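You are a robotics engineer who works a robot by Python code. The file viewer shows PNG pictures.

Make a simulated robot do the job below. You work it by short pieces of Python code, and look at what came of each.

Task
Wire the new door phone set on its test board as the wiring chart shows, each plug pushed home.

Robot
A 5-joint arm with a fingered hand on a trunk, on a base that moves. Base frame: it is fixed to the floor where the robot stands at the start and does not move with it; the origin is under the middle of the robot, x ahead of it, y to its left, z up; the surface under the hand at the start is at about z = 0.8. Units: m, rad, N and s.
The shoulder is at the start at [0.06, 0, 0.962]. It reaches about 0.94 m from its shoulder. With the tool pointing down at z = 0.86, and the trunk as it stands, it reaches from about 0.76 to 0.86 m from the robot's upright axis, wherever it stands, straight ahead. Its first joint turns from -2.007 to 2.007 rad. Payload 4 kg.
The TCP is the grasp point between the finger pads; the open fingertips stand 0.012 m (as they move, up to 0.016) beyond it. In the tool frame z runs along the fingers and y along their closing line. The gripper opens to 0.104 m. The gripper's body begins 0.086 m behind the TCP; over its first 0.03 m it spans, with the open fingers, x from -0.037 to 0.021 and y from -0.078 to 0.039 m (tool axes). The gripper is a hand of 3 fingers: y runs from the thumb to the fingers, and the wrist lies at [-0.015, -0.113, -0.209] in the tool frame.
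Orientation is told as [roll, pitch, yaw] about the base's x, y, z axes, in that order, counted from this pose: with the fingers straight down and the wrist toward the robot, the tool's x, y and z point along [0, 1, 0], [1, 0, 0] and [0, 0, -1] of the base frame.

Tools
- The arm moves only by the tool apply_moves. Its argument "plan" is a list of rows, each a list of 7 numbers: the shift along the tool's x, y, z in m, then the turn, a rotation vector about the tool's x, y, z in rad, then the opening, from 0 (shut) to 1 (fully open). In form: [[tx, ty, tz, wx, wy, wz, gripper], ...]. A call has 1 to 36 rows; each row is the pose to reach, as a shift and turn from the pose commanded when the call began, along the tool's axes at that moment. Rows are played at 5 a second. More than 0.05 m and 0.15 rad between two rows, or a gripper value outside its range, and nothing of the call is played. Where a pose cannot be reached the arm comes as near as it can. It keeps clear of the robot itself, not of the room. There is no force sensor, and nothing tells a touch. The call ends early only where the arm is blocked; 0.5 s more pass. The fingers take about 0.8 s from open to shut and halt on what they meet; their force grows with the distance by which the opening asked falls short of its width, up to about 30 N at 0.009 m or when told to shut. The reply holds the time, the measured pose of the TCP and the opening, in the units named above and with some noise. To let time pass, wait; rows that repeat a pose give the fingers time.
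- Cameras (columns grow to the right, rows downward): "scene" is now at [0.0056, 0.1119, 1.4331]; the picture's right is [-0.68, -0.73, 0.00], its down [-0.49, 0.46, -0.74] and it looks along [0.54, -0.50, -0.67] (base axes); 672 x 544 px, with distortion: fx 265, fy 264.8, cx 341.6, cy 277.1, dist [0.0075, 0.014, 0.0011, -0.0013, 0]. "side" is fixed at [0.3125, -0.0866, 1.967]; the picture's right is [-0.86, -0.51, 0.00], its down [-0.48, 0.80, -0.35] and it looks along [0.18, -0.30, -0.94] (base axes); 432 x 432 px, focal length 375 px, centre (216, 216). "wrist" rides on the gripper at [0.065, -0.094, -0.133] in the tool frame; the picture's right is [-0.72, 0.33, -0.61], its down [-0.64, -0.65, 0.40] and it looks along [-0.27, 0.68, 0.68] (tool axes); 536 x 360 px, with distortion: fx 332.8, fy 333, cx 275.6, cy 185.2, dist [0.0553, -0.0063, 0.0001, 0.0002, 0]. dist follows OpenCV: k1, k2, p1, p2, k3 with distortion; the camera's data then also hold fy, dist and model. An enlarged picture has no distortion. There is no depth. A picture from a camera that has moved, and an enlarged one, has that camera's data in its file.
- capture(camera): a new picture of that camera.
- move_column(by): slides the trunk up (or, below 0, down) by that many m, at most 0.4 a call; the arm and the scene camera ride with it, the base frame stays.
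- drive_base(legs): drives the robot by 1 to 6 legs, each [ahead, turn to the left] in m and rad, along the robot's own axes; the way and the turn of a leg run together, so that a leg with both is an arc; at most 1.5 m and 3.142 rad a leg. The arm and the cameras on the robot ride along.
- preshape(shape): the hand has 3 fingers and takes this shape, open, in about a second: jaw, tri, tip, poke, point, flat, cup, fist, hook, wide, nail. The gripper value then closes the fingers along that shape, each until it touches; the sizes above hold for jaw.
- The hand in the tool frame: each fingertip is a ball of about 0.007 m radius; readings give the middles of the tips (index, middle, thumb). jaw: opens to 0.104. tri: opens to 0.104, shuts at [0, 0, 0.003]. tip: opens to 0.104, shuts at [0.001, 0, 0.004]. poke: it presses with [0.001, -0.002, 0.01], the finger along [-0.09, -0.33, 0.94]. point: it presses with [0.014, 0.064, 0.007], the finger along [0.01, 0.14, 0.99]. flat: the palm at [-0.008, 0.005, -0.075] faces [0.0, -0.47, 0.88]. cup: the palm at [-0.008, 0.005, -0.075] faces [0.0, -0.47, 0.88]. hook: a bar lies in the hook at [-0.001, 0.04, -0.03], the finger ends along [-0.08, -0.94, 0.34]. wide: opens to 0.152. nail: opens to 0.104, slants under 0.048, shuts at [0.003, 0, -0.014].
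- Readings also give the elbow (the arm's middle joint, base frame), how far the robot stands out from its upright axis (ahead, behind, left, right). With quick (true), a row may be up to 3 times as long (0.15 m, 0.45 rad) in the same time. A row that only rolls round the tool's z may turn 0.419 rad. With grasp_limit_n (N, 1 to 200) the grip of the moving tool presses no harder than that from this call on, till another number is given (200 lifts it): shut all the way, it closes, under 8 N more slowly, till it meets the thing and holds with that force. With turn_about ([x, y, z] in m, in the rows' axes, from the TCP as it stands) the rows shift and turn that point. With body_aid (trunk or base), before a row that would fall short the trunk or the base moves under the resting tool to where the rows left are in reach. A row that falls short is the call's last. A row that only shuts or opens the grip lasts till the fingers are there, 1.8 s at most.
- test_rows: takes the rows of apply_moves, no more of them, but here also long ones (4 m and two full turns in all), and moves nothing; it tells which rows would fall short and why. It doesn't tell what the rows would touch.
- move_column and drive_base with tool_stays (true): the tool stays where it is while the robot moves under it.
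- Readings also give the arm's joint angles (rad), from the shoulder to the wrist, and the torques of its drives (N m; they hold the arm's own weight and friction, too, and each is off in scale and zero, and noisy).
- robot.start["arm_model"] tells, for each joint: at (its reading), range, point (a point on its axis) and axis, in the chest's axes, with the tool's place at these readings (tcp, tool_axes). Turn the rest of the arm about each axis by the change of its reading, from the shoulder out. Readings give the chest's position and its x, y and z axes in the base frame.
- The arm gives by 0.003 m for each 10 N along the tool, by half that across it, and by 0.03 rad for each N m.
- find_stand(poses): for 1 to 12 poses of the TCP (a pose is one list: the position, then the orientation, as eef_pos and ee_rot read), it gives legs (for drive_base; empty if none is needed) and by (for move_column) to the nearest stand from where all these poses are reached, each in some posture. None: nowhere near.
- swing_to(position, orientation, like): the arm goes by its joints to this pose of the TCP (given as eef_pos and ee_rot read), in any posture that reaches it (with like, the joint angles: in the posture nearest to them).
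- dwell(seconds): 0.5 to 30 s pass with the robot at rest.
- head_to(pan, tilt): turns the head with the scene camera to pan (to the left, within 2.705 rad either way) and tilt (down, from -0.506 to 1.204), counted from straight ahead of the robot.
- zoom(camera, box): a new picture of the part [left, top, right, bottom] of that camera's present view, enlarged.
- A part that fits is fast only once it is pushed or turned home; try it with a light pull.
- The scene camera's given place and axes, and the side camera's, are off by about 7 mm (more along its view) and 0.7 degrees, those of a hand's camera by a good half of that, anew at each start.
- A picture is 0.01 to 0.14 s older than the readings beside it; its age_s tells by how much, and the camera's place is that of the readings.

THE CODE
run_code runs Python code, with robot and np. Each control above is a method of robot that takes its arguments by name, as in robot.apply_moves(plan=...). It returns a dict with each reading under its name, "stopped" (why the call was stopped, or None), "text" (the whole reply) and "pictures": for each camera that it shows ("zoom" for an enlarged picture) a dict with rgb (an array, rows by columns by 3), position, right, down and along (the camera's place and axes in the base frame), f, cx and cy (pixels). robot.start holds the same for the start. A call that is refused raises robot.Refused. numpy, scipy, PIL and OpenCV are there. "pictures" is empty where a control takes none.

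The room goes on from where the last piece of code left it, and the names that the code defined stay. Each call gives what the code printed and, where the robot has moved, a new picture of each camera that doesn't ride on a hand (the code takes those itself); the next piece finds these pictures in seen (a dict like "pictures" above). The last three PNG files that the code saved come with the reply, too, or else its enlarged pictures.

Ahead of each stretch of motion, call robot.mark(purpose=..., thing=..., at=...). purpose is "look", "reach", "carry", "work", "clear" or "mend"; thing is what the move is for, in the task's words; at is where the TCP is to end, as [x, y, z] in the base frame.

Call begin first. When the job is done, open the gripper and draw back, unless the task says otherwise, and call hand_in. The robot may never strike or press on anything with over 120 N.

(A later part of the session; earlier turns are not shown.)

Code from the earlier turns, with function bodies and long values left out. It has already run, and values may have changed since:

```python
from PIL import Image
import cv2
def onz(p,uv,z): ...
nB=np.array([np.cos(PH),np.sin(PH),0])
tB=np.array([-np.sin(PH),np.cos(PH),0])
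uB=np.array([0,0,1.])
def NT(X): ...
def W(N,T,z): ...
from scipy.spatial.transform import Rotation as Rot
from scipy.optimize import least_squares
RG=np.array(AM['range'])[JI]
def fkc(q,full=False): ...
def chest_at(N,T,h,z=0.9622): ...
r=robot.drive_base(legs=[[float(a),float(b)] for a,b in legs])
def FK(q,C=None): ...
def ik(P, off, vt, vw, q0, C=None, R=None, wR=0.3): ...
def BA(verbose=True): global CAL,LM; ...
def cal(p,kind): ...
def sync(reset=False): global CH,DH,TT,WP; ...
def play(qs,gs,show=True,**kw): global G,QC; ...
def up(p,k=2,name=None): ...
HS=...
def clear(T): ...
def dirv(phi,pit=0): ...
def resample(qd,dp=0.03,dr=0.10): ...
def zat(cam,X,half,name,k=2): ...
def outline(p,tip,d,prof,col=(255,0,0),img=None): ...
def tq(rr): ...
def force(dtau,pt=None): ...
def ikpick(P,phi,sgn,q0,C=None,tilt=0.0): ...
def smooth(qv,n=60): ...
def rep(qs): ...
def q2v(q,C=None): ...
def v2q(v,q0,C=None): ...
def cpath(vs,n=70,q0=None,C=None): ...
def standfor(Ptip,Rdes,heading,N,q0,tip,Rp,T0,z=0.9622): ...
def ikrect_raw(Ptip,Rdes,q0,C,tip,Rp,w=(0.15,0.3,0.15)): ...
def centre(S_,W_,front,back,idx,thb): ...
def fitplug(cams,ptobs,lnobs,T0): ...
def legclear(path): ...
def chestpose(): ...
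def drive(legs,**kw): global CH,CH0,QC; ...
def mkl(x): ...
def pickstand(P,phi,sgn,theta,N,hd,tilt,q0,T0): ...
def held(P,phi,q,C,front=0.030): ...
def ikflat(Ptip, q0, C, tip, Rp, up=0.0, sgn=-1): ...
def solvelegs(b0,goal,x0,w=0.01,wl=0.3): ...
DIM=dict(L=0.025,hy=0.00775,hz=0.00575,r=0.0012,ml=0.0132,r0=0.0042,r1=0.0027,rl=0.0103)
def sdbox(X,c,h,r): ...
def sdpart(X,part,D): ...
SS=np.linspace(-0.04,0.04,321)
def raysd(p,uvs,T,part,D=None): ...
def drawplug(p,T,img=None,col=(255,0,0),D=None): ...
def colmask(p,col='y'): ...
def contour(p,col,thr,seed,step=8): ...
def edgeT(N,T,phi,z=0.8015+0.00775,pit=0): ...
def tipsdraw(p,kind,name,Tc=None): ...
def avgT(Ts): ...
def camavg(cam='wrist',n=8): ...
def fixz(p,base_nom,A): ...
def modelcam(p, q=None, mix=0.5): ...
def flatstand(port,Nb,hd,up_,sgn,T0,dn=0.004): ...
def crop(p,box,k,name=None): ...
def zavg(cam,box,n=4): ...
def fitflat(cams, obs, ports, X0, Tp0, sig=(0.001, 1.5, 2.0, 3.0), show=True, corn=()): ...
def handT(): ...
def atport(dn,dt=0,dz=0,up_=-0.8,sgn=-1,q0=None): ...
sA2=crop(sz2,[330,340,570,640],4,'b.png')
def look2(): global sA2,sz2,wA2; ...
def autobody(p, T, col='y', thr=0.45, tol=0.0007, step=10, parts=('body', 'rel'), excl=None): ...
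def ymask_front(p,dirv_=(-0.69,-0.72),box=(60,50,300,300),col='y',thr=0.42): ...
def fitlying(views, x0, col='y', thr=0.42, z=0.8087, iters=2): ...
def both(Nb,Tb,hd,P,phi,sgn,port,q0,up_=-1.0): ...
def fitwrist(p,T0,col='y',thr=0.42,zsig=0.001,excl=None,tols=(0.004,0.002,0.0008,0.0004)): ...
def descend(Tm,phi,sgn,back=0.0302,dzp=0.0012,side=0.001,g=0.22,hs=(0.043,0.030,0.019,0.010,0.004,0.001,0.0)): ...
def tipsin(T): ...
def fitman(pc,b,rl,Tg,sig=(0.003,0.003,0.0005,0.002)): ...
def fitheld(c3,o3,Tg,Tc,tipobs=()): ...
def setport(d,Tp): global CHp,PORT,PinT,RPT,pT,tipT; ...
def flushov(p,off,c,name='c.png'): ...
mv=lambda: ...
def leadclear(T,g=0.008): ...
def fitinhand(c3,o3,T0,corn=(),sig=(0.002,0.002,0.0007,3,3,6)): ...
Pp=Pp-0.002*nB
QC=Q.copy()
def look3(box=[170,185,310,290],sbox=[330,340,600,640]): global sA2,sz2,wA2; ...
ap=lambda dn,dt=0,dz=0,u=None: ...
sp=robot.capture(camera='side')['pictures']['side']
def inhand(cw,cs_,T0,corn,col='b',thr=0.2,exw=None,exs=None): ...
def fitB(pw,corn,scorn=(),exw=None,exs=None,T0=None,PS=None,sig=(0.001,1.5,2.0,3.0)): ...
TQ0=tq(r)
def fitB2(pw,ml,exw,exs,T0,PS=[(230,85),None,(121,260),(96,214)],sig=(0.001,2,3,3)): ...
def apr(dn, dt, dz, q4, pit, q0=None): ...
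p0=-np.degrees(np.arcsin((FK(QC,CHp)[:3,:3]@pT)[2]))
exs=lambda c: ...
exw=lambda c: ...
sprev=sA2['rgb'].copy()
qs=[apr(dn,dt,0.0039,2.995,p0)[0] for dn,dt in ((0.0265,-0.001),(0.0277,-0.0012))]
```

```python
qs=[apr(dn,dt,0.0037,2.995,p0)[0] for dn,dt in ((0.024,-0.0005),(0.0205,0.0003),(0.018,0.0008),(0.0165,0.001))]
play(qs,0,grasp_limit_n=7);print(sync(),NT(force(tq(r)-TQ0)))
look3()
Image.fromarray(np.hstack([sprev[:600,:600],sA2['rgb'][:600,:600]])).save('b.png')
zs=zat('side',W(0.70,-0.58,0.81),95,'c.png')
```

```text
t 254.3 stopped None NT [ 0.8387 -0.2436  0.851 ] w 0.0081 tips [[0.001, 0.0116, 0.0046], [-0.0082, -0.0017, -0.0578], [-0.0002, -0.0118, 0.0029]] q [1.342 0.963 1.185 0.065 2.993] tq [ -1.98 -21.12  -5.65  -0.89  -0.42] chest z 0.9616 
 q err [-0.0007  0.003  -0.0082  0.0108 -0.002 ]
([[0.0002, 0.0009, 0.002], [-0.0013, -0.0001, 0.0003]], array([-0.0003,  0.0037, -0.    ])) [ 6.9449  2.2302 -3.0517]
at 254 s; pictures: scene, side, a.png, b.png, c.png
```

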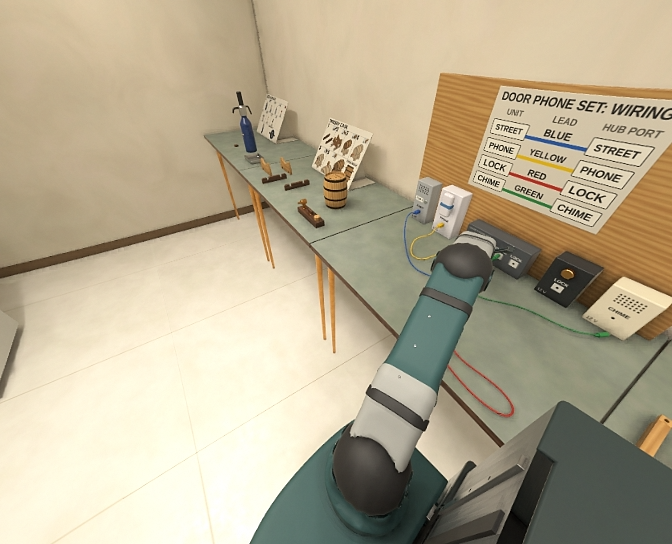

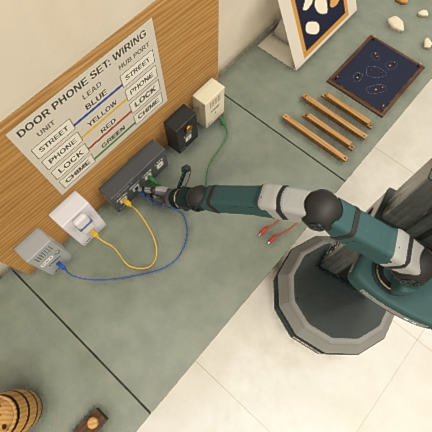

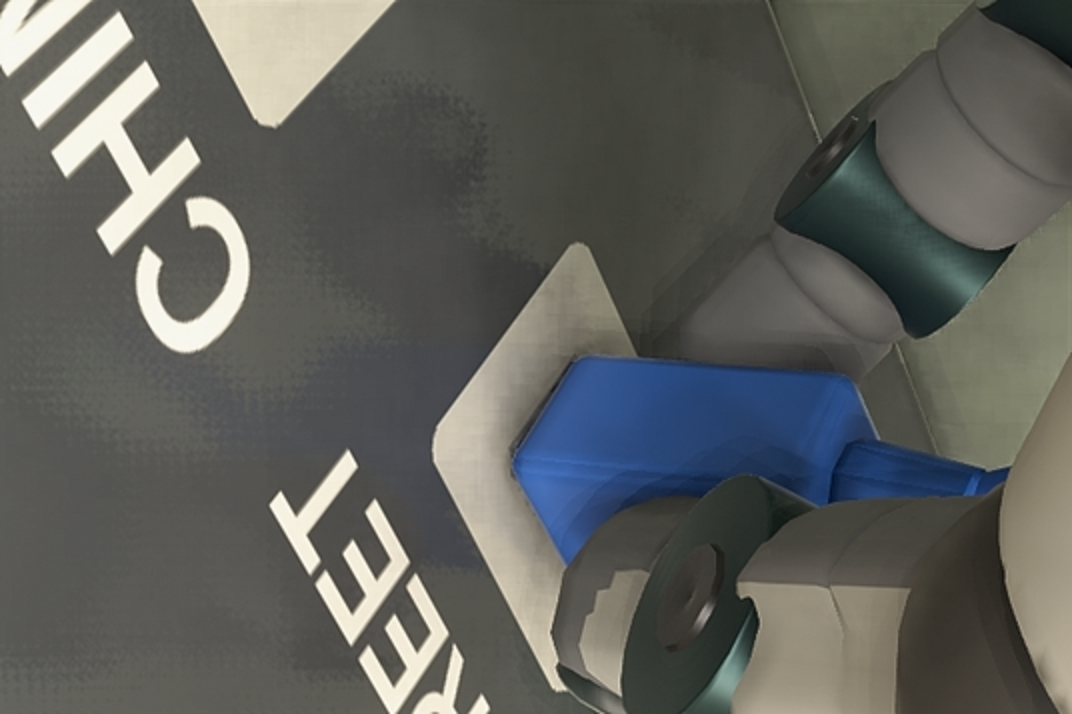

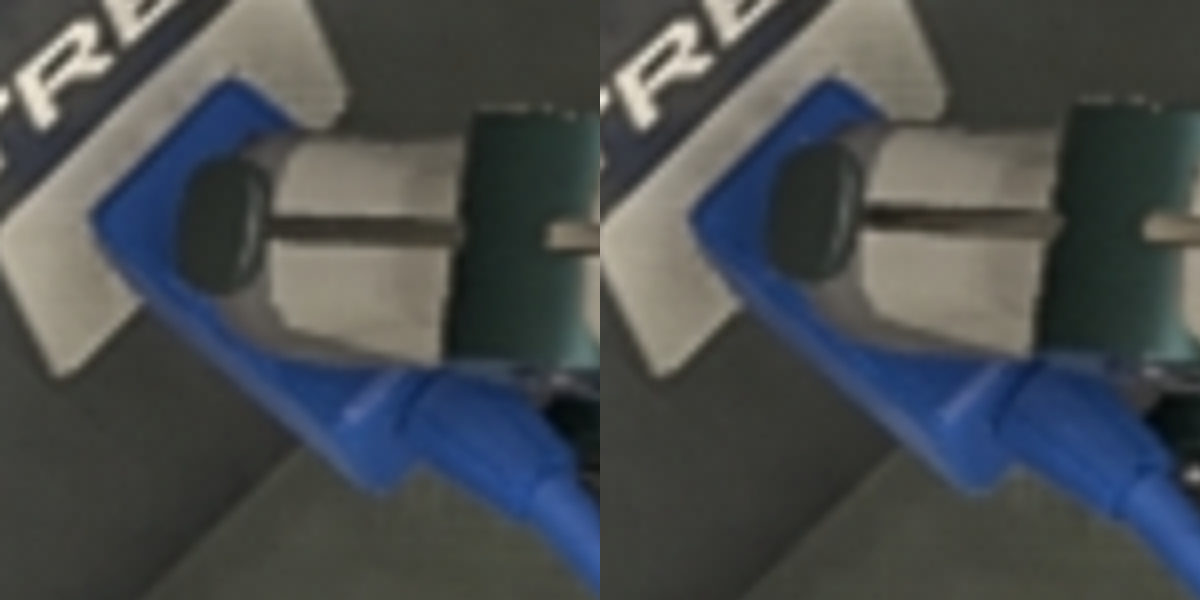

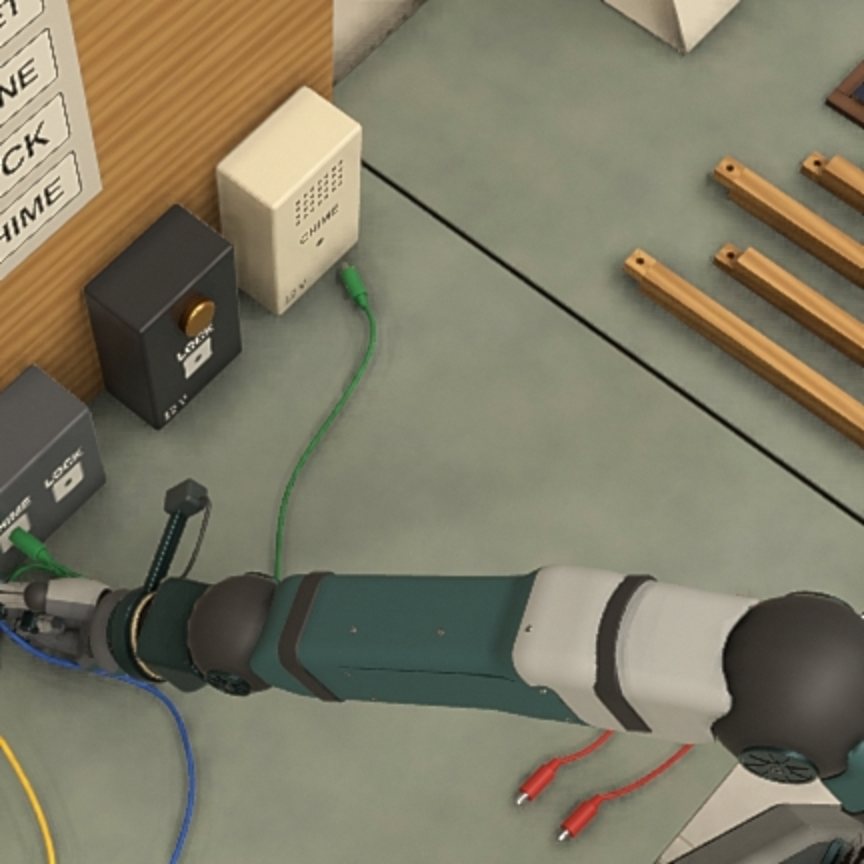

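```python
print(RG, SS[[0,-1]],len(SS))
sdflat=sdpart
RD=dict(round=True,pin=0.00275,ml=0.0095,L=0.0255,R=0.0065,r=0.0012,r0=0.0044,r1=0.0029,rl=0.0103,cone=0.0025,rt=0.001)
def sdround(X,part,D):
    x=X[...,0];rho=np.hypot(X[...,1],X[...,2]);out=[]
    def cone(x0,x1,ra,rb):
        rr=ra+(rb-ra)*np.clip((x-x0)/(x1-x0),0,1);k=np.cos(np.arctan2(abs(rb-ra),abs(x1-x0)))
        a=(rho-rr)*k;b=np.abs(x-(x0+x1)/2)-abs(x1-x0)/2
        return np.minimum(np.maximum(a,b),0)+np.hypot(np.maximum(a,0),np.maximum(b,0))
    if part in('body','all'):
        a=rho-(D['R']-D['r']);b=np.abs(x+D['ml']+D['L']/2)-(D['L']/2-D['r'])
        out.append(np.minimum(np.maximum(a,b),0)+np.hypot(np.maximum(a,0),np.maximum(b,0))-D['r'])
    if part in('rel','all'): out.append(cone(-D['ml']-D['L'],-D['ml']-D['L']-D['rl'],D['r0'],D['r1']))
    if part=='pin': out+= [cone(-D['cone'],-D['ml']-0.002,D['pin'],D['pin']),cone(0,-D['cone'],D['rt'],D['pin'])]
    return np.min(out,0)
def sdpart(X,part,D): return sdround(X,part,D) if D.get('round') else sdflat(X,part,D)
drawflat=drawplug
def drawplug(p,T,img=None,col=(255,0,0),D=None):
    D=D or DIM
    if not D.get('round'): return drawflat(p,T,img,col,D)
    k=D['r']*0.3;e=D['ml']+D['L']
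    return outline(p,T[:3,3],T[:3,0],[(0,D['rt']),(D['cone'],D['pin']),(D['ml'],D['pin']),(D['ml']+k,D['R']-k),(e-k,D['R']-k),(e,D['r0']),(e+D['rl'],D['r1'])],(255,255,0) if col==(255,0,0) else col,img)
DIMF=DIM;DIM=RD
zg=zat('side',W(0.84,-0.64,0.81),20,None);zg=cal(zg,'side')
Tg,cs=fitlying([zg],[0.859,-0.652,-0.027],'g',0.2,z=0.808)
Image.fromarray(drawplug(zg,Tg)).save('a.png')
```

```text
[[-1.9548  1.9548]
 [-0.3142  2.7053]
 [ 0.0349  2.5656]
 [-2.0071  2.0071]
 [-2.995   2.995 ]] [-0.04  0.04] 321
tip [ 0.8557 -0.6519] phi -27.0 off [] rms 0.96 [64]
at 254 s; pictures: a.png
```

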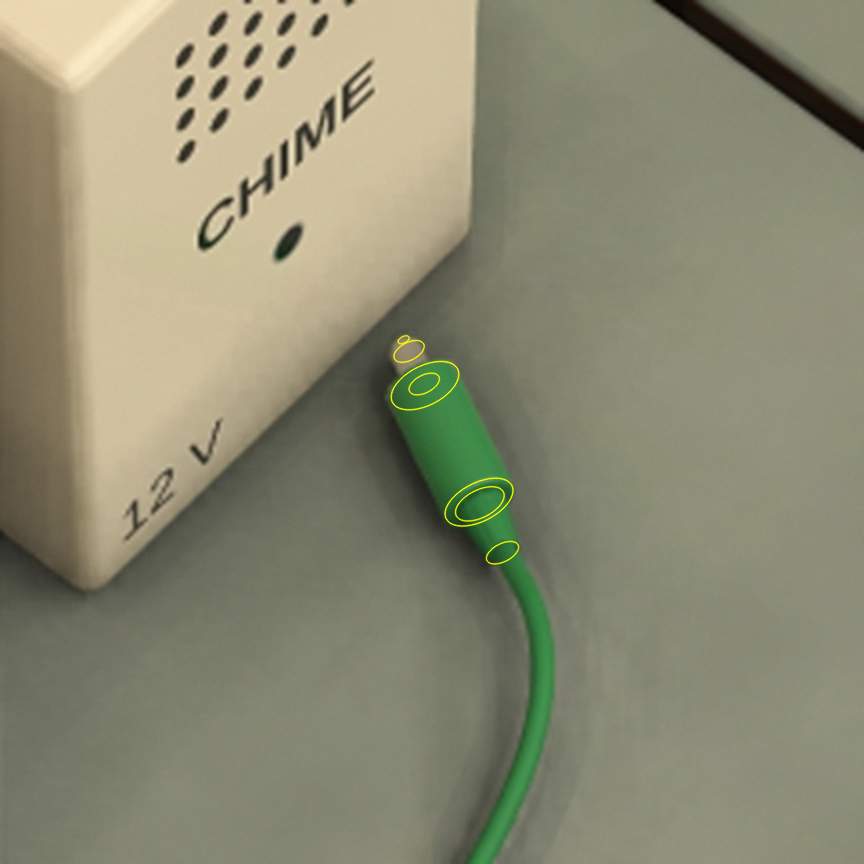

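```python
phG=-27.0;PG=Tg[:3,3]-dirv(phG)*0.026;PG[2]=0.8078
uC=LM['uC'];uL=LM['uL'];hL=LM['hL'];print(NT(uC),NT(uL),NT(hL))
R1=W(0.4216,-0.4147,0.8078);R2=W(0.461,-0.4167,0.8078)
def ikround(Pt,phi,pit,q0,C,tip,pv):
    q,e=ik(Pt,tip,pv,dirv(phi,pit),q0,C);return q,np.abs(e).max()
for Tb,hd in ((-0.80,100),(-0.83,100),(-0.86,100),(-0.90,100)):
    C=chest_at(0.08,Tb,hd)
    q,th,e=ikpick(PG,phG,-1,np.array([1.55,0.9,1.4,0.0,-1.0]),C,0);tip,Rp=held(PG,phG,q,C,0.026)
    q2,e2=ikround(uC+0.009*nB,0.4,0,q,C,tip,Rp[:,0]);T2=FK(q2,C)
    print(Tb,'G th',round(th,1),q.round(2),round(e,4),clear(FK(q,C)),'| ins',q2.round(2),round(e2,4),clear(T2),'y',NT(T2[:3,1]).round(2),'z',NT(T2[:3,2]).round(2))
    q,th,e=ikpick(R1,90,1,np.array([0.9,0.3,2.0,0.2,0.8]),C,0);tip,Rp=held(R1,90,q,C,0.026)
    q2,e2=ikround(uL+0.009*nB,0.4,0,np.array([1.4,1,1,0.5,-0.3]),C,tip,Rp[:,0]);T2=FK(q2,C)
    print('      R th',round(th,1),q.round(2),round(e,4),clear(FK(q,C))[:2],'| ins',q2.round(2),round(e2,4),clear(T2),'y',NT(T2[:3,1]).round(2),'z',NT(T2[:3,2]).round(2))
print(NT(sp['position']))
```

```text
[ 0.8627 -0.6305  0.8506] [ 0.8611 -0.4902  0.8515] [ 0.8594 -0.3498  0.8522]
-0.8 G th 82.4 [ 1.57  0.97  1.57 -0.86 -1.49] 0.0 (np.float64(-0.0665), 14, np.float64(0.0161), 0) | ins [ 1.56  0.83  1.41 -0.04 -2.63] 0.0 (np.float64(0.0117), 4, np.float64(0.0079), 1) y [-0.    0.39 -0.92] z [ 0.99 -0.11 -0.05]
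      R th 36.3 [ 1.08  0.27  2.46 -0.46  0.88] 0.0 (np.float64(-0.0019), 1) | ins [1.45 1.05 0.79 0.78 2.31] 0.0 (np.float64(0.0322), 6, np.float64(0.0076), 1) y [ 0.   -0.61 -0.79] z [ 0.59  0.64 -0.49]
-0.83 G th 67.6 [ 1.53  0.9   1.51 -0.53 -1.33] 0.0 (np.float64(-0.0257), 14, np.float64(0.0163), 0) | ins [ 1.52  0.86  1.28  0.15 -2.21] 0.0 (np.float64(0.0249), 3, np.float64(0.008), 1) y [-0.    0.66 -0.75] z [ 0.93 -0.28 -0.25]
      R th 40.6 [ 1.03  0.32  2.42 -0.52  0.96] 0.0 (np.float64(-0.0019), 1) | ins [1.41 1.04 0.84 0.68 2.43] 0.0 (np.float64(0.028), 6, np.float64(0.0077), 1) y [ 0.   -0.55 -0.83] z [ 0.65  0.64 -0.42]
-0.86 G th 59.6 [ 1.5   0.9   1.43 -0.34 -1.23] 0.0 (np.float64(-0.0031), 1, np.float64(0.0164), 0) | ins [ 1.48  0.9   1.14  0.31 -2.01] 0.0 (np.float64(0.0315), 2, np.float64(0.0081), 1) y [-0.01  0.75 -0.66] z [ 0.86 -0.33 -0.38]
      R th 45.1 [ 0.99  0.38  2.38 -0.59  1.03] 0.0 (np.float64(-0.0019), 1) | ins [ 1.32  1.84  0.21 -1.23 -1.57] 0.0395 (np.float64(-0.1493), 13, np.float64(0.0078), 0) y [0.07 0.91 0.41] z [ 0.78 -0.31  0.54]
-0.9 G th 51.9 [ 1.45  0.92  1.31 -0.14 -1.13] 0.0 (np.float64(-0.0029), 1, np.float64(0.0164), 0) | ins [ 1.43  0.99  0.93  0.5  -1.83] 0.0 (np.float64(0.0337), 0, np.float64(0.0081), 1) y [-0.01  0.81 -0.58] z [ 0.79 -0.36 -0.5 ]
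      R th 51.9 [ 0.94  0.47  2.32 -0.7   1.13] 0.0 (np.float64(-0.0018), 1) | ins [ 1.28  1.82  0.21 -1.14 -1.56] 0.0276 (np.float64(-0.1368), 14, np.float64(0.008), 0) y [0.05 0.92 0.38] z [ 0.83 -0.25  0.5 ]
[ 0.3231 -0.0271  1.967 ]
at 254 s; pictures: none, as the robot has not moved
```

```python
b0=chestpose();print(b0)
L,path=solvelegs(b0,np.array([0.076,-0.892,np.radians(84)]),[[-0.08,-0.2],[-0.195,-0.08]])
Cg=chest_at(0.076,-0.892,84)
qg,th,e=ikpick(PG,phG,-1,np.array([1.2,0.9,1.3,-0.1,-1.1]),Cg,0);print(qg.round(2),th,clear(FK(qg,Cg)),(FK(qg,Cg)@np.r_[HS[14,:3],1])[2]-0.024-0.8015)
qpre,th,e=ikpick(PG-dirv(phG)*0.03+uB*0.05,phG,-1,qg,Cg,0);print(qpre.round(2),th)
for b in path[::4]:
    T=FK(qpre,chest_at(b[0],b[1],np.degrees(b[2])));print(NT(T[:3,3]).round(3),clear(T))
v0=q2v(QC);zt=FK(QC)[:3,2];ve=q2v(qpre)
va=v0.copy();va[:3]+=0.0015*nB
v1=v0.copy();v1[:3]+=-0.03*zt+0.001*uB
v2=v0.copy();v2[:3]+=-0.065*zt+0.012*uB
v3=v0.copy();v3[:3]+=-0.095*zt+0.05*uB;v3[3:]=v0[3:]+(ve[3:]-v0[3:])*0.1
v4=v3.copy();v4[:3]=v3[:3]*0.5+ve[:3]*0.5;v4[2]=0.905;v4[3:]=v0[3:]+(ve[3:]-v0[3:])*0.55
qs=resample(cpath([v1,v2,v3,v4,ve],140),0.035,0.122);rep(qs)
print(max(Rot.from_matrix(fkc(a)[:3,:3].T@fkc(b)[:3,:3]).magnitude() for a,b in zip(qs,qs[1:])))
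```

```text
[ 0.0838 -0.6145  1.7413]
legs [[-0.082, -0.202], [-0.197, -0.073]] end [ 0.076 -0.892  1.466] N range 0.076 0.09 legclear 0.025 head [84. 99.]
[ 1.18  0.88  1.4  -0.2  -1.14] 52.72315066378032 (np.float64(-0.003), 1, np.float64(0.0164), 0) 0.01606152752416823
[ 1.15  0.74  1.46 -0.08 -1.09] 49.13915177241439
[ 0.718 -0.174  0.861] (np.float64(0.0471), 1, np.float64(0.1281), 0)
[ 0.744 -0.23   0.861] (np.float64(0.0471), 1, np.float64(0.1016), 0)
[ 0.767 -0.288  0.861] (np.float64(0.0471), 1, np.float64(0.0781), 0)
[ 0.787 -0.347  0.861] (np.float64(0.0471), 1, np.float64(0.0579), 0)
[ 0.797 -0.41   0.861] (np.float64(0.0471), 1, np.float64(0.0486), 0)
[ 0.801 -0.476  0.861] (np.float64(0.0471), 1, np.float64(0.0417), 0)
[ 0.803 -0.542  0.861] (np.float64(0.0471), 1, np.float64(0.0399), 6)
[ 0.803 -0.609  0.861] (np.float64(0.0471), 1, np.float64(0.0432), 0)
38 rows; min table 0.0067 min board 0.0269
[[0.819, -0.249, 0.851], [0.767, -0.277, 0.872], [0.752, -0.286, 0.899], [0.747, -0.284, 0.903], [0.742, -0.271, 0.905], [0.738, -0.254, 0.906], [0.733, -0.235, 0.908], [0.728, -0.219, 0.908], [0.723, -0.204, 0.903], [0.718, -0.19, 0.894], [0.713, -0.178, 0.882], [0.709, -0.168, 0.871], [0.706, -0.16, 0.861], [0.705, -0.158, 0.859]]
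0.14924324470715944
at 254 s; pictures: none, as the robot has not moved
```

```python
qpre,th,e=ikpick(PG-dirv(phG)*0.05-0.06*tB+uB*0.09,phG,-1,qg,Cg,0);qpre[4]=-0.8;ve=q2v(qpre);print(qpre.round(2),NT(ve[:3]))
for b in path[::4]:
    T=FK(qpre,chest_at(b[0],b[1],np.degrees(b[2])));print(NT(T[:3,3]).round(3),clear(T))
v3[3:]=v0[3:]+(ve[3:]-v0[3:])*0.1
v4=v3.copy();v4[:3]=v3[:3]*0.5+ve[:3]*0.5;v4[2]=0.905;v4[3:]=v0[3:]+(ve[3:]-v0[3:])*0.55
qs=[v2q(va,QC)]*2+resample(cpath([v1,v2,v3,v4,ve],140),0.035,0.122);rep(qs)
mx=max(Rot.from_matrix(fkc(a)[:3,:3].T@fkc(b)[:3,:3]).magnitude() for a,b in zip(qs,qs[1:]));print(mx)
```

```text
[ 1.21  0.59  1.67 -0.25 -0.8 ] [ 0.6943 -0.2034  0.8876]
[ 0.704 -0.218  0.892] (np.float64(0.0757), 1, np.float64(0.1401), 0)
[ 0.728 -0.274  0.892] (np.float64(0.0757), 1, np.float64(0.116), 0)
[ 0.748 -0.331  0.892] (np.float64(0.0757), 1, np.float64(0.0949), 0)
[ 0.766 -0.388  0.892] (np.float64(0.0757), 1, np.float64(0.0769), 0)
[ 0.775 -0.451  0.892] (np.float64(0.0757), 1, np.float64(0.0645), 0)
[ 0.777 -0.516  0.892] (np.float64(0.0757), 1, np.float64(0.0537), 0)
[ 0.779 -0.582  0.892] (np.float64(0.0757), 1, np.float64(0.0666), 0)
[ 0.778 -0.648  0.892] (np.float64(0.0757), 1, np.float64(0.0662), 0)
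37 rows; min table 0.0064 min board 0.0108
[[0.836, -0.242, 0.851], [0.802, -0.259, 0.852], [0.759, -0.282, 0.886], [0.748, -0.287, 0.901], [0.74, -0.281, 0.904], [0.734, -0.27, 0.905], [0.728, -0.256, 0.907], [0.721, -0.244, 0.908], [0.714, -0.234, 0.906], [0.707, -0.224, 0.903], [0.701, -0.215, 0.899], [0.695, -0.208, 0.894], [0.692, -0.203, 0.891], [0.692, -0.203, 0.891]]
0.15011297824645908
at 254 s; pictures: none, as the robot has not moved
```

```python
def resample2(qd,dp=0.035,dr=0.14,ramp=3):
    # even steps with short ramps at both ends
    qd=np.array(qd);Ts=[fkc(q) for q in qd]
    d=np.array([max(np.linalg.norm(A[:3,3]-B[:3,3])/dp,Rot.from_matrix(A[:3,:3].T@B[:3,:3]).magnitude()/dr) for A,B in zip(Ts,Ts[1:])])
    S=np.r_[0,np.cumsum(d)]
    for n in range(2,200):
        w=np.minimum(1,np.minimum(np.arange(1,n+1),np.arange(n,0,-1))/ramp)
        if w.sum()>=S[-1]: break
    s=np.cumsum(w)/w.sum()
    return [np.array([np.interp(a*S[-1],S,qd[:,j]) for j in range(5)]) for a in s]
qs=[v2q(va,QC)]*2+resample2(cpath([v1,v2,v3,v4,ve],140),0.025,0.143);print(len(qs))
robot.mark(purpose='clear',thing='blue plug in hub port STREET',at=[float(x) for x in v3[:3]])
play(qs,[0.2,0.24]+[0.24]*(len(qs)-2))
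zb=zat('side',Pp-0.03*nB,40,'a.png')
```

```text
35
t 262.1 stopped None NT [ 0.6969 -0.2048  0.8917] w 0.0276 tips [[-0.0001, 0.0203, 0.004], [-0.0089, -0.0047, -0.0468], [-0.0005, -0.0213, 0.0026]] q [ 1.208  0.597  1.662 -0.241 -0.806] tq [ -0.46 -15.74  -6.24  -0.92  -0.13] chest z 0.9616 
 q err [-0.0007  0.002  -0.0051  0.0081 -0.006 ]
at 262 s; pictures: scene, side, a.png
```

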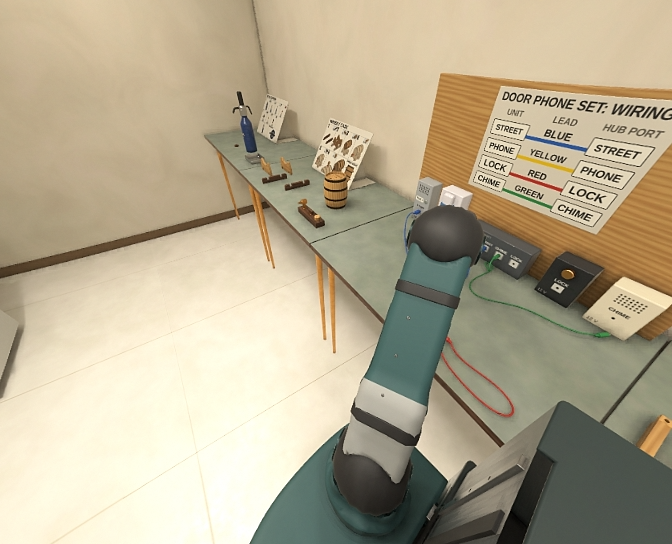

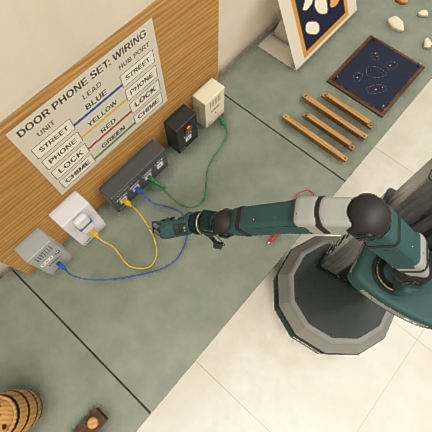

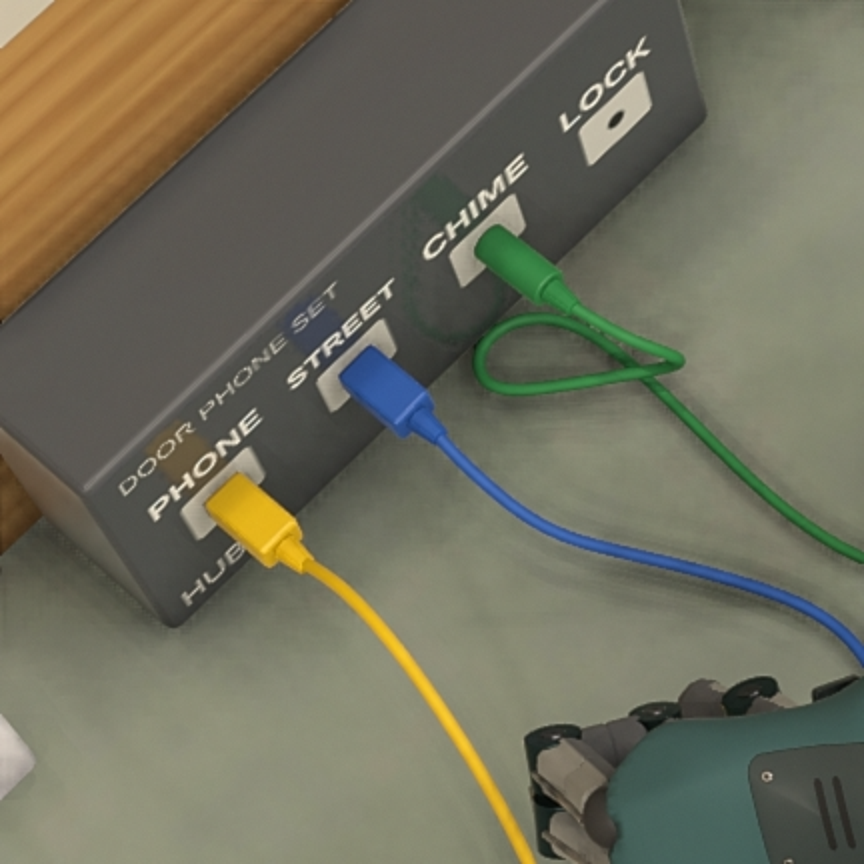

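```python
robot.mark(purpose='reach',thing='green plug for the CHIME unit',at=[float(x) for x in PG])
drive(L);sync();print(chestpose())
if r['stopped'] is None:
    q1,th,e=ikpick(PG-dirv(phG)*0.012+uB*0.032,phG,-1,qg,None,0)
    qs=resample2(cpath([q2v(q1)]),0.025,0.1);rep(qs)
    play(qs,0.24);print(sync())
    Image.fromarray(drawplug(cal(up(WP,2,None),'wrist'),Tg)).save('a.png')
    zat('side',PG,40,'b.png')
```

```text
t 264.6 stopped None NT [ 0.7775 -0.6637  0.8901] w 0.0276 tips [[-0.0001, 0.0203, 0.004], [-0.0089, -0.0047, -0.0468], [-0.0005, -0.0213, 0.0026]] q [ 1.208  0.597  1.663 -0.243 -0.805] tq [ -0.61 -15.67  -5.94  -0.87  -0.1 ] chest z 0.9621 base [ 0.0722 -0.8915] 84.1 q-QC [-0.0007  0.002  -0.0041  0.0061 -0.005 ]
([[-0.0, -0.0002, -0.002], [0.0003, 0.0001, -0.0022]], array([-0.0041,  0.0052,  0.0007]))
[ 0.0749 -0.8908  1.4653]
6 rows; min table 0.0291 min board 0.0271
[[0.781, -0.661, 0.886], [0.809, -0.641, 0.854], [0.819, -0.633, 0.843]]
t 266.4 stopped None NT [ 0.82  -0.634  0.843] w 0.0276 tips [[-0.0001, 0.0203, 0.004], [-0.0089, -0.0047, -0.0468], [-0.0005, -0.0213, 0.0026]] q [ 1.169  0.801  1.422 -0.126 -1.129] tq [ -0.47 -18.89  -6.21  -0.95  -0.17] chest z 0.961 
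 q err [-0.0012  0.0026 -0.0024  0.0054 -0.0046]
([[0.0009, -0.0005, -0.0026], [0.0008, -0.0009, -0.0016]], array([-0.0034,  0.0051,  0.0002]))
at 266 s; pictures: scene, side, a.png, b.png
```

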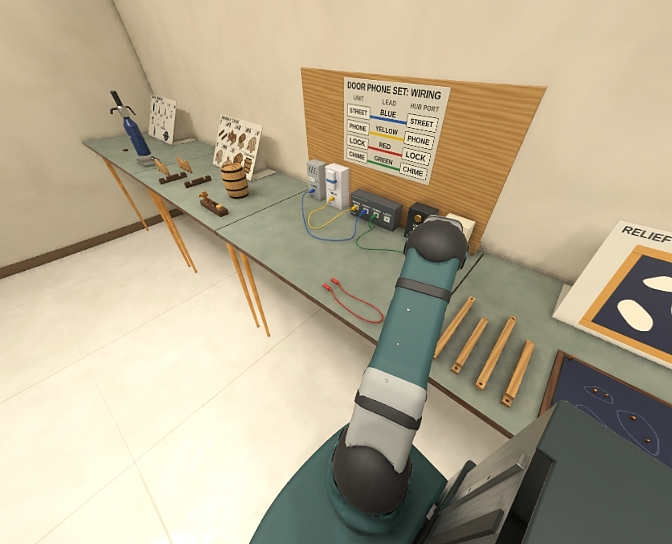

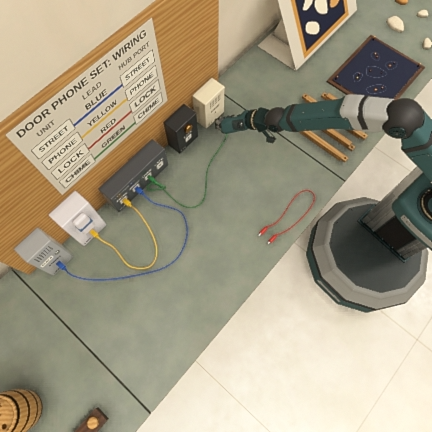

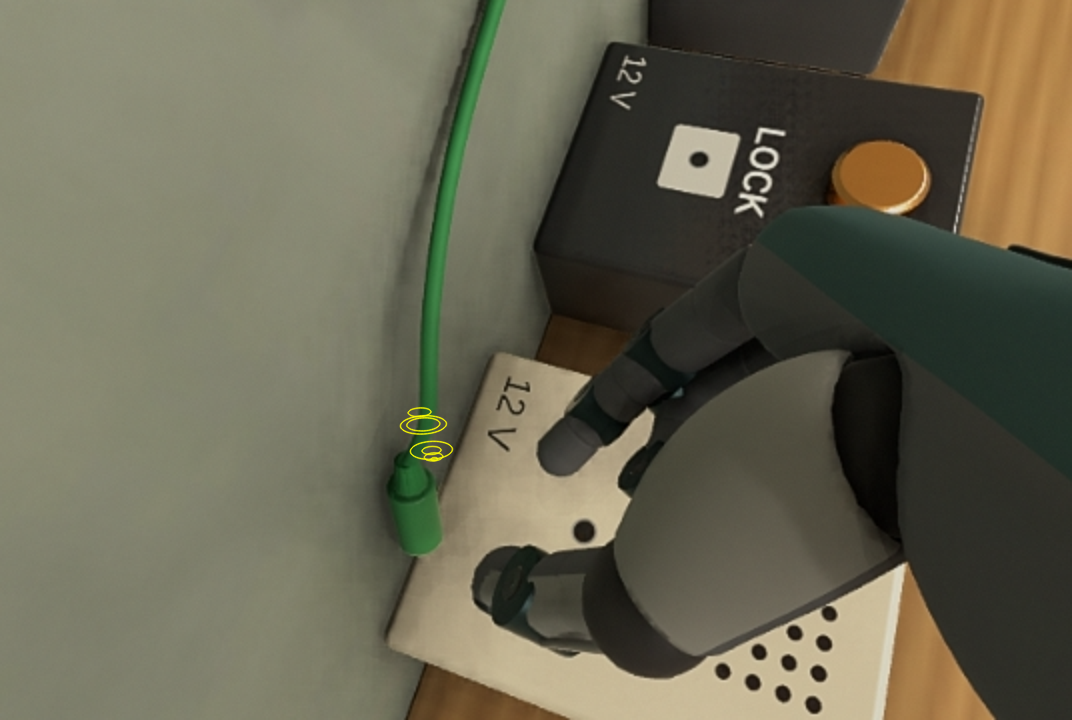

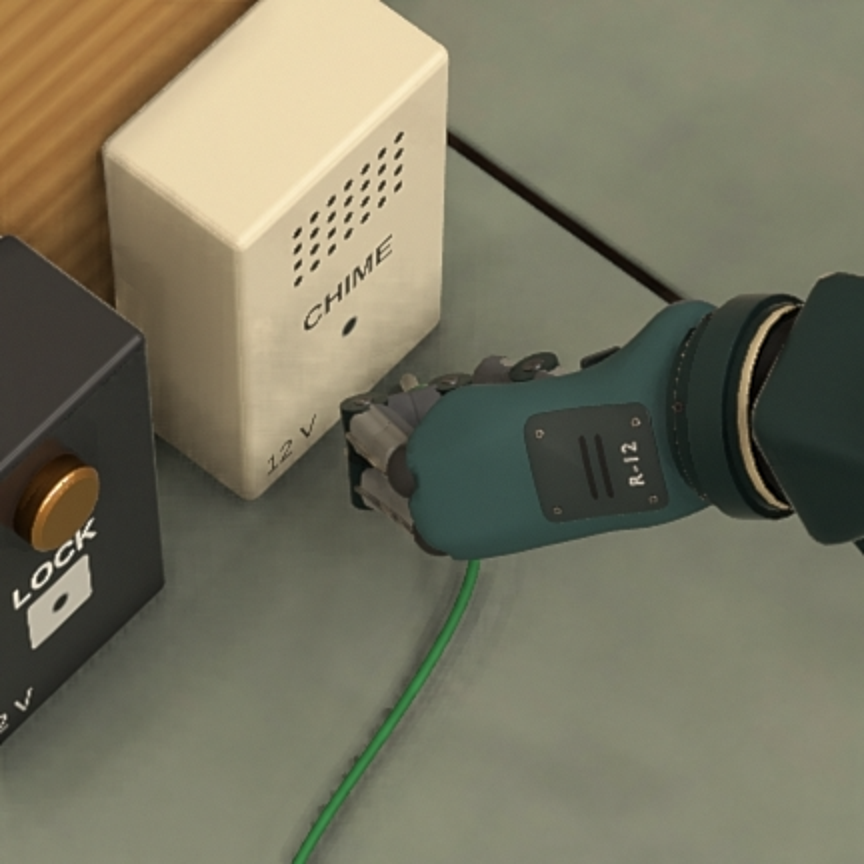

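```python
def fitwristR(p,T0,col='g',thr=0.2,zsig=0.0007,excl=None,tols=(0.004,0.002,0.0008,0.0004),z0=0.8077):
    pc=cal(p,'wrist');a=NT(T0[:3,3]);v=NT(T0[:3,0]);x=np.array([a[0],a[1],np.degrees(np.arctan2(v[1],v[0]))/1000,a[2]]);x0=x.copy()
    dz=(handT()[:3,3]-FK(QC)[:3,3])
    un=lambda x:edgeT(x[0],x[1],x[2]*1000,x[3])
    for tol in tols:
        u=autobody(pc,un(x),col,thr,tol,8,excl=excl)
        s=least_squares(lambda x:np.r_[raysd(pc,u,un(x),'all')/3e-4,(x[3]-z0-dz[2])/zsig,(x[:2]-x0[:2])/0.004],x,x_scale=0.001,loss='soft_l1');x=s.x
    T=un(x);Image.fromarray(drawplug(pc,T)).save('a.png');Tm=T.copy();Tm[:3,3]-=dz
    print('tip (model frame)',NT(Tm[:3,3]),'phi',round(x[2]*1000,1),'rms',np.sqrt(np.mean(s.fun**2)).round(2),len(u));return Tm,x[2]*1000,T
wz=up(zavg('wrist',[170,215,320,295]),2,None);wG0=wz
Tm,ph,Tc=fitwristR(wz,Tg)
wL0=up(zavg('wrist',[310,50,400,110]),2,'b.png')
```

```text
tip (model frame) [ 0.8538 -0.6548  0.806 ] phi -28.1 rms 0.71 67
at 266 s; pictures: a.png, b.png
```

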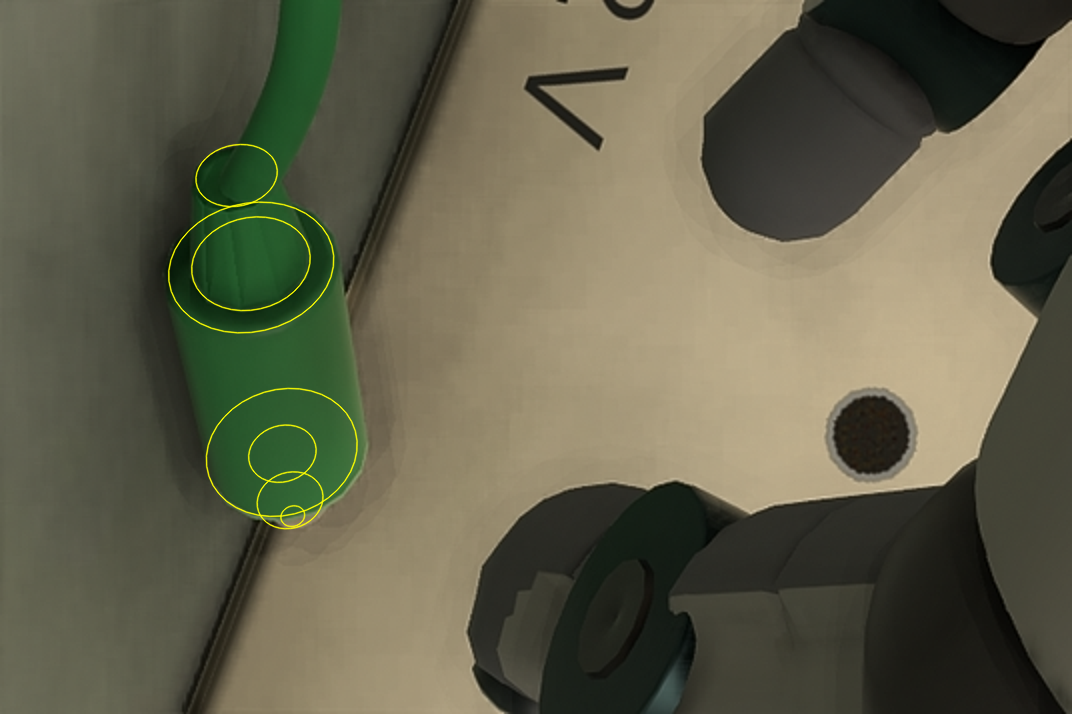

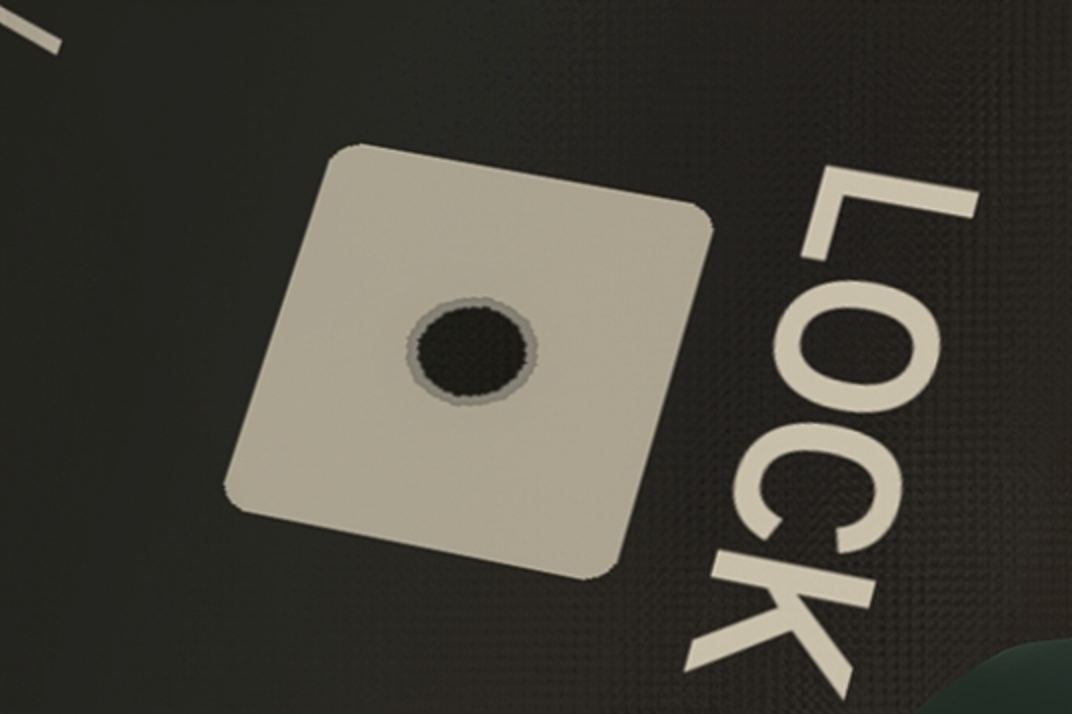

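```python
m=colmask(wz,'g');print(m[400,180:200:2].round(2),m[400,350:372:2].round(2))
def onN(p,uv,N):
    o=p['position'];d=p['along']+p['right']*(uv[0]-p['cx'])/p['f']+p['down']*(uv[1]-p['cy'])/p['f'];return o+d*(N-NT(o)[0])/NT(d)[0]
def holefit(p,uv,rad=60,thr=None):
    g=p['rgb'].astype(float).mean(2);x,y=int(uv[0]),int(uv[1]);sub=cv2.GaussianBlur(g[y-rad:y+rad,x-rad:x+rad],(0,0),1.0)
    t=thr or (sub[rad,rad]*0.7+np.percentile(sub,90)*0.3);n,lab=cv2.connectedComponents((sub<t).astype(np.uint8));mk_=(lab==lab[rad,rad]).astype(np.uint8)
    c=max(cv2.findContours(mk_,cv2.RETR_EXTERNAL,cv2.CHAIN_APPROX_NONE)[0],key=len);(a,b),(w,h),an=cv2.fitEllipse(c)
    return np.array([a+x-rad+0.5,b+y-rad+0.5]),(w+1,h+1)
h,ax=holefit(wz,(871,434));pc=cal(wz,'wrist');X=onN(pc,h,0.8627);print(h,ax,NT(X),'diam',max(ax)*((X-pc['position'])@pc['along'])/pc['f'])
h2,ax2=holefit(wL0,(472,351),80);pc2=cal(wL0,'wrist');X2=onN(pc2,h2,0.8611);print(h2,ax2,NT(X2),'diam',max(ax2)*((X2-pc2['position'])@pc2['along'])/pc2['f'])
print(NT(onz(pc,(463,0),0.8015)),NT(onz(pc,(190,713),0.8015)))
Tm,ph,Tc=fitwristR(wz,Tc,thr=0.13,tols=(0.001,0.0005));print(NT(Tc[:3,3]))
```

```text
[0.02 0.02 0.01 0.02 0.02 0.08 0.12 0.17 0.2  0.23] [ 0.2   0.18  0.16  0.13  0.1   0.06  0.01 -0.03 -0.05 -0.04 -0.05]
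[871.3614 435.0066] (75.16210174560547, 78.10187530517578) [ 0.8627 -0.6328  0.8498] diam 0.006826529672444594
[471.924  351.6214] (88.30921936035156, 107.21647644042969) [ 0.8611 -0.4906  0.8504] diam 0.006691165270854803
[ 0.8599 -0.6063  0.8015] [ 0.8591 -0.6728  0.8015]
tip (model frame) [ 0.8527 -0.6545  0.8066] phi -27.2 rms 0.71 103
[ 0.8533 -0.6546  0.8061]
at 266 s; pictures: a.png
```

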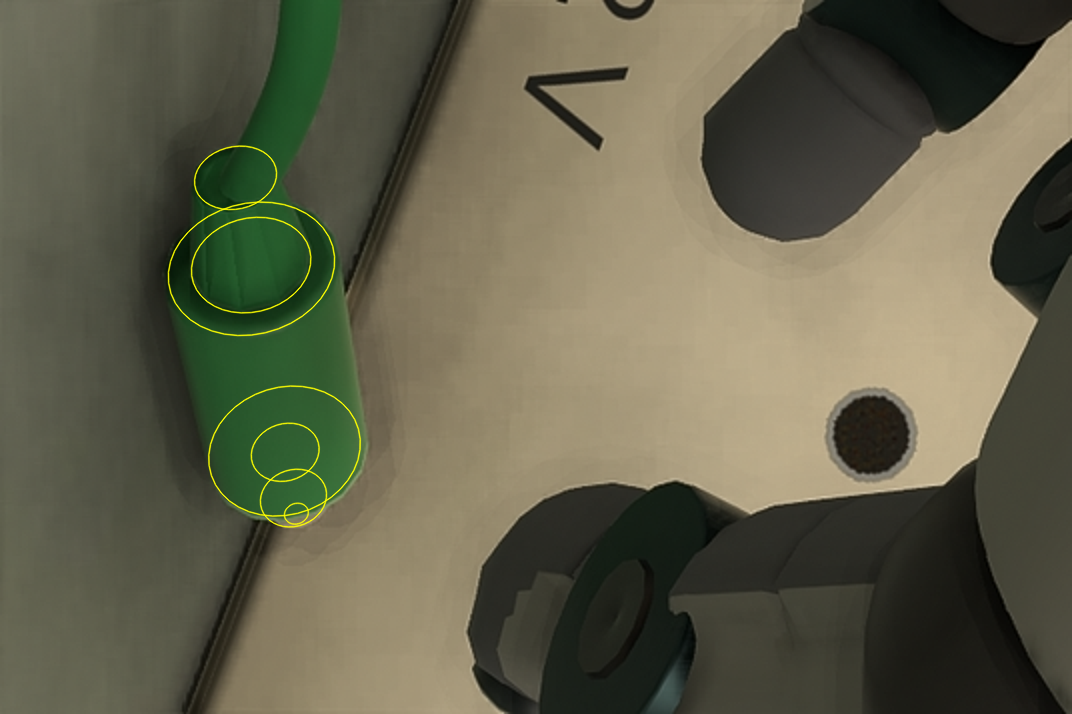

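```python
phG=-27.3;P=W(0.8542,-0.6547,0.8066)-dirv(phG)*0.026+np.cross(uB,dirv(phG))*0.0005
qs=[];q=QC
for bk,h in [(0.008,0.022),(0.004,0.012),(0.001,0.005),(0,0.0015),(0,0)]:
    q,th,e=ikpick(P-dirv(phG)*bk+uB*h,phG,-1,q,None,0);qs.append(q);assert e<1e-5
print(th,clear(FK(q)))
t0=tq(r);play(qs,0.22);print(sync(),NT(force(tq(r)-t0)))
wz=up(zavg('wrist',[215,205,335,295]),2,None)
Tm2,ph2,Tc2=fitwristR(wz,Tc,thr=0.13,z0=0.8069,tols=(0.002,0.001,0.0005));tipsin(Tc2)
sz=zat('side',PG,30,'b.png')
```

```text
52.51019652117121 (np.float64(-0.0042), 1, np.float64(0.0175), 0)
t 267.9 stopped None NT [ 0.8303 -0.6408  0.8094] w 0.0203 tips [[0.0002, 0.0197, 0.0046], [-0.0092, -0.0038, -0.0488], [0.0002, -0.0218, 0.0027]] q [ 1.182  0.876  1.396 -0.188 -1.143] tq [ -0.72 -17.64  -4.99  -0.53  -0.13] chest z 0.9611 
 q err [-0.0005  0.0029 -0.0052  0.0079 -0.0042]
([[0.0004, 0.0001, -0.0014], [0.002, -0.0004, -0.002]], array([-0.0024,  0.0046,  0.0005])) [1.4392 0.3144 1.3415]
tip (model frame) [ 0.8578 -0.6495  0.8059] phi -21.4 rms 0.74 99
tip in plug frame mm (along, up, across) [-24.6   0.4 -16.7]
tip in plug frame mm (along, up, across) [-30.3   1.8  24.4]
at 268 s; pictures: scene, side, a.png, b.png
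```

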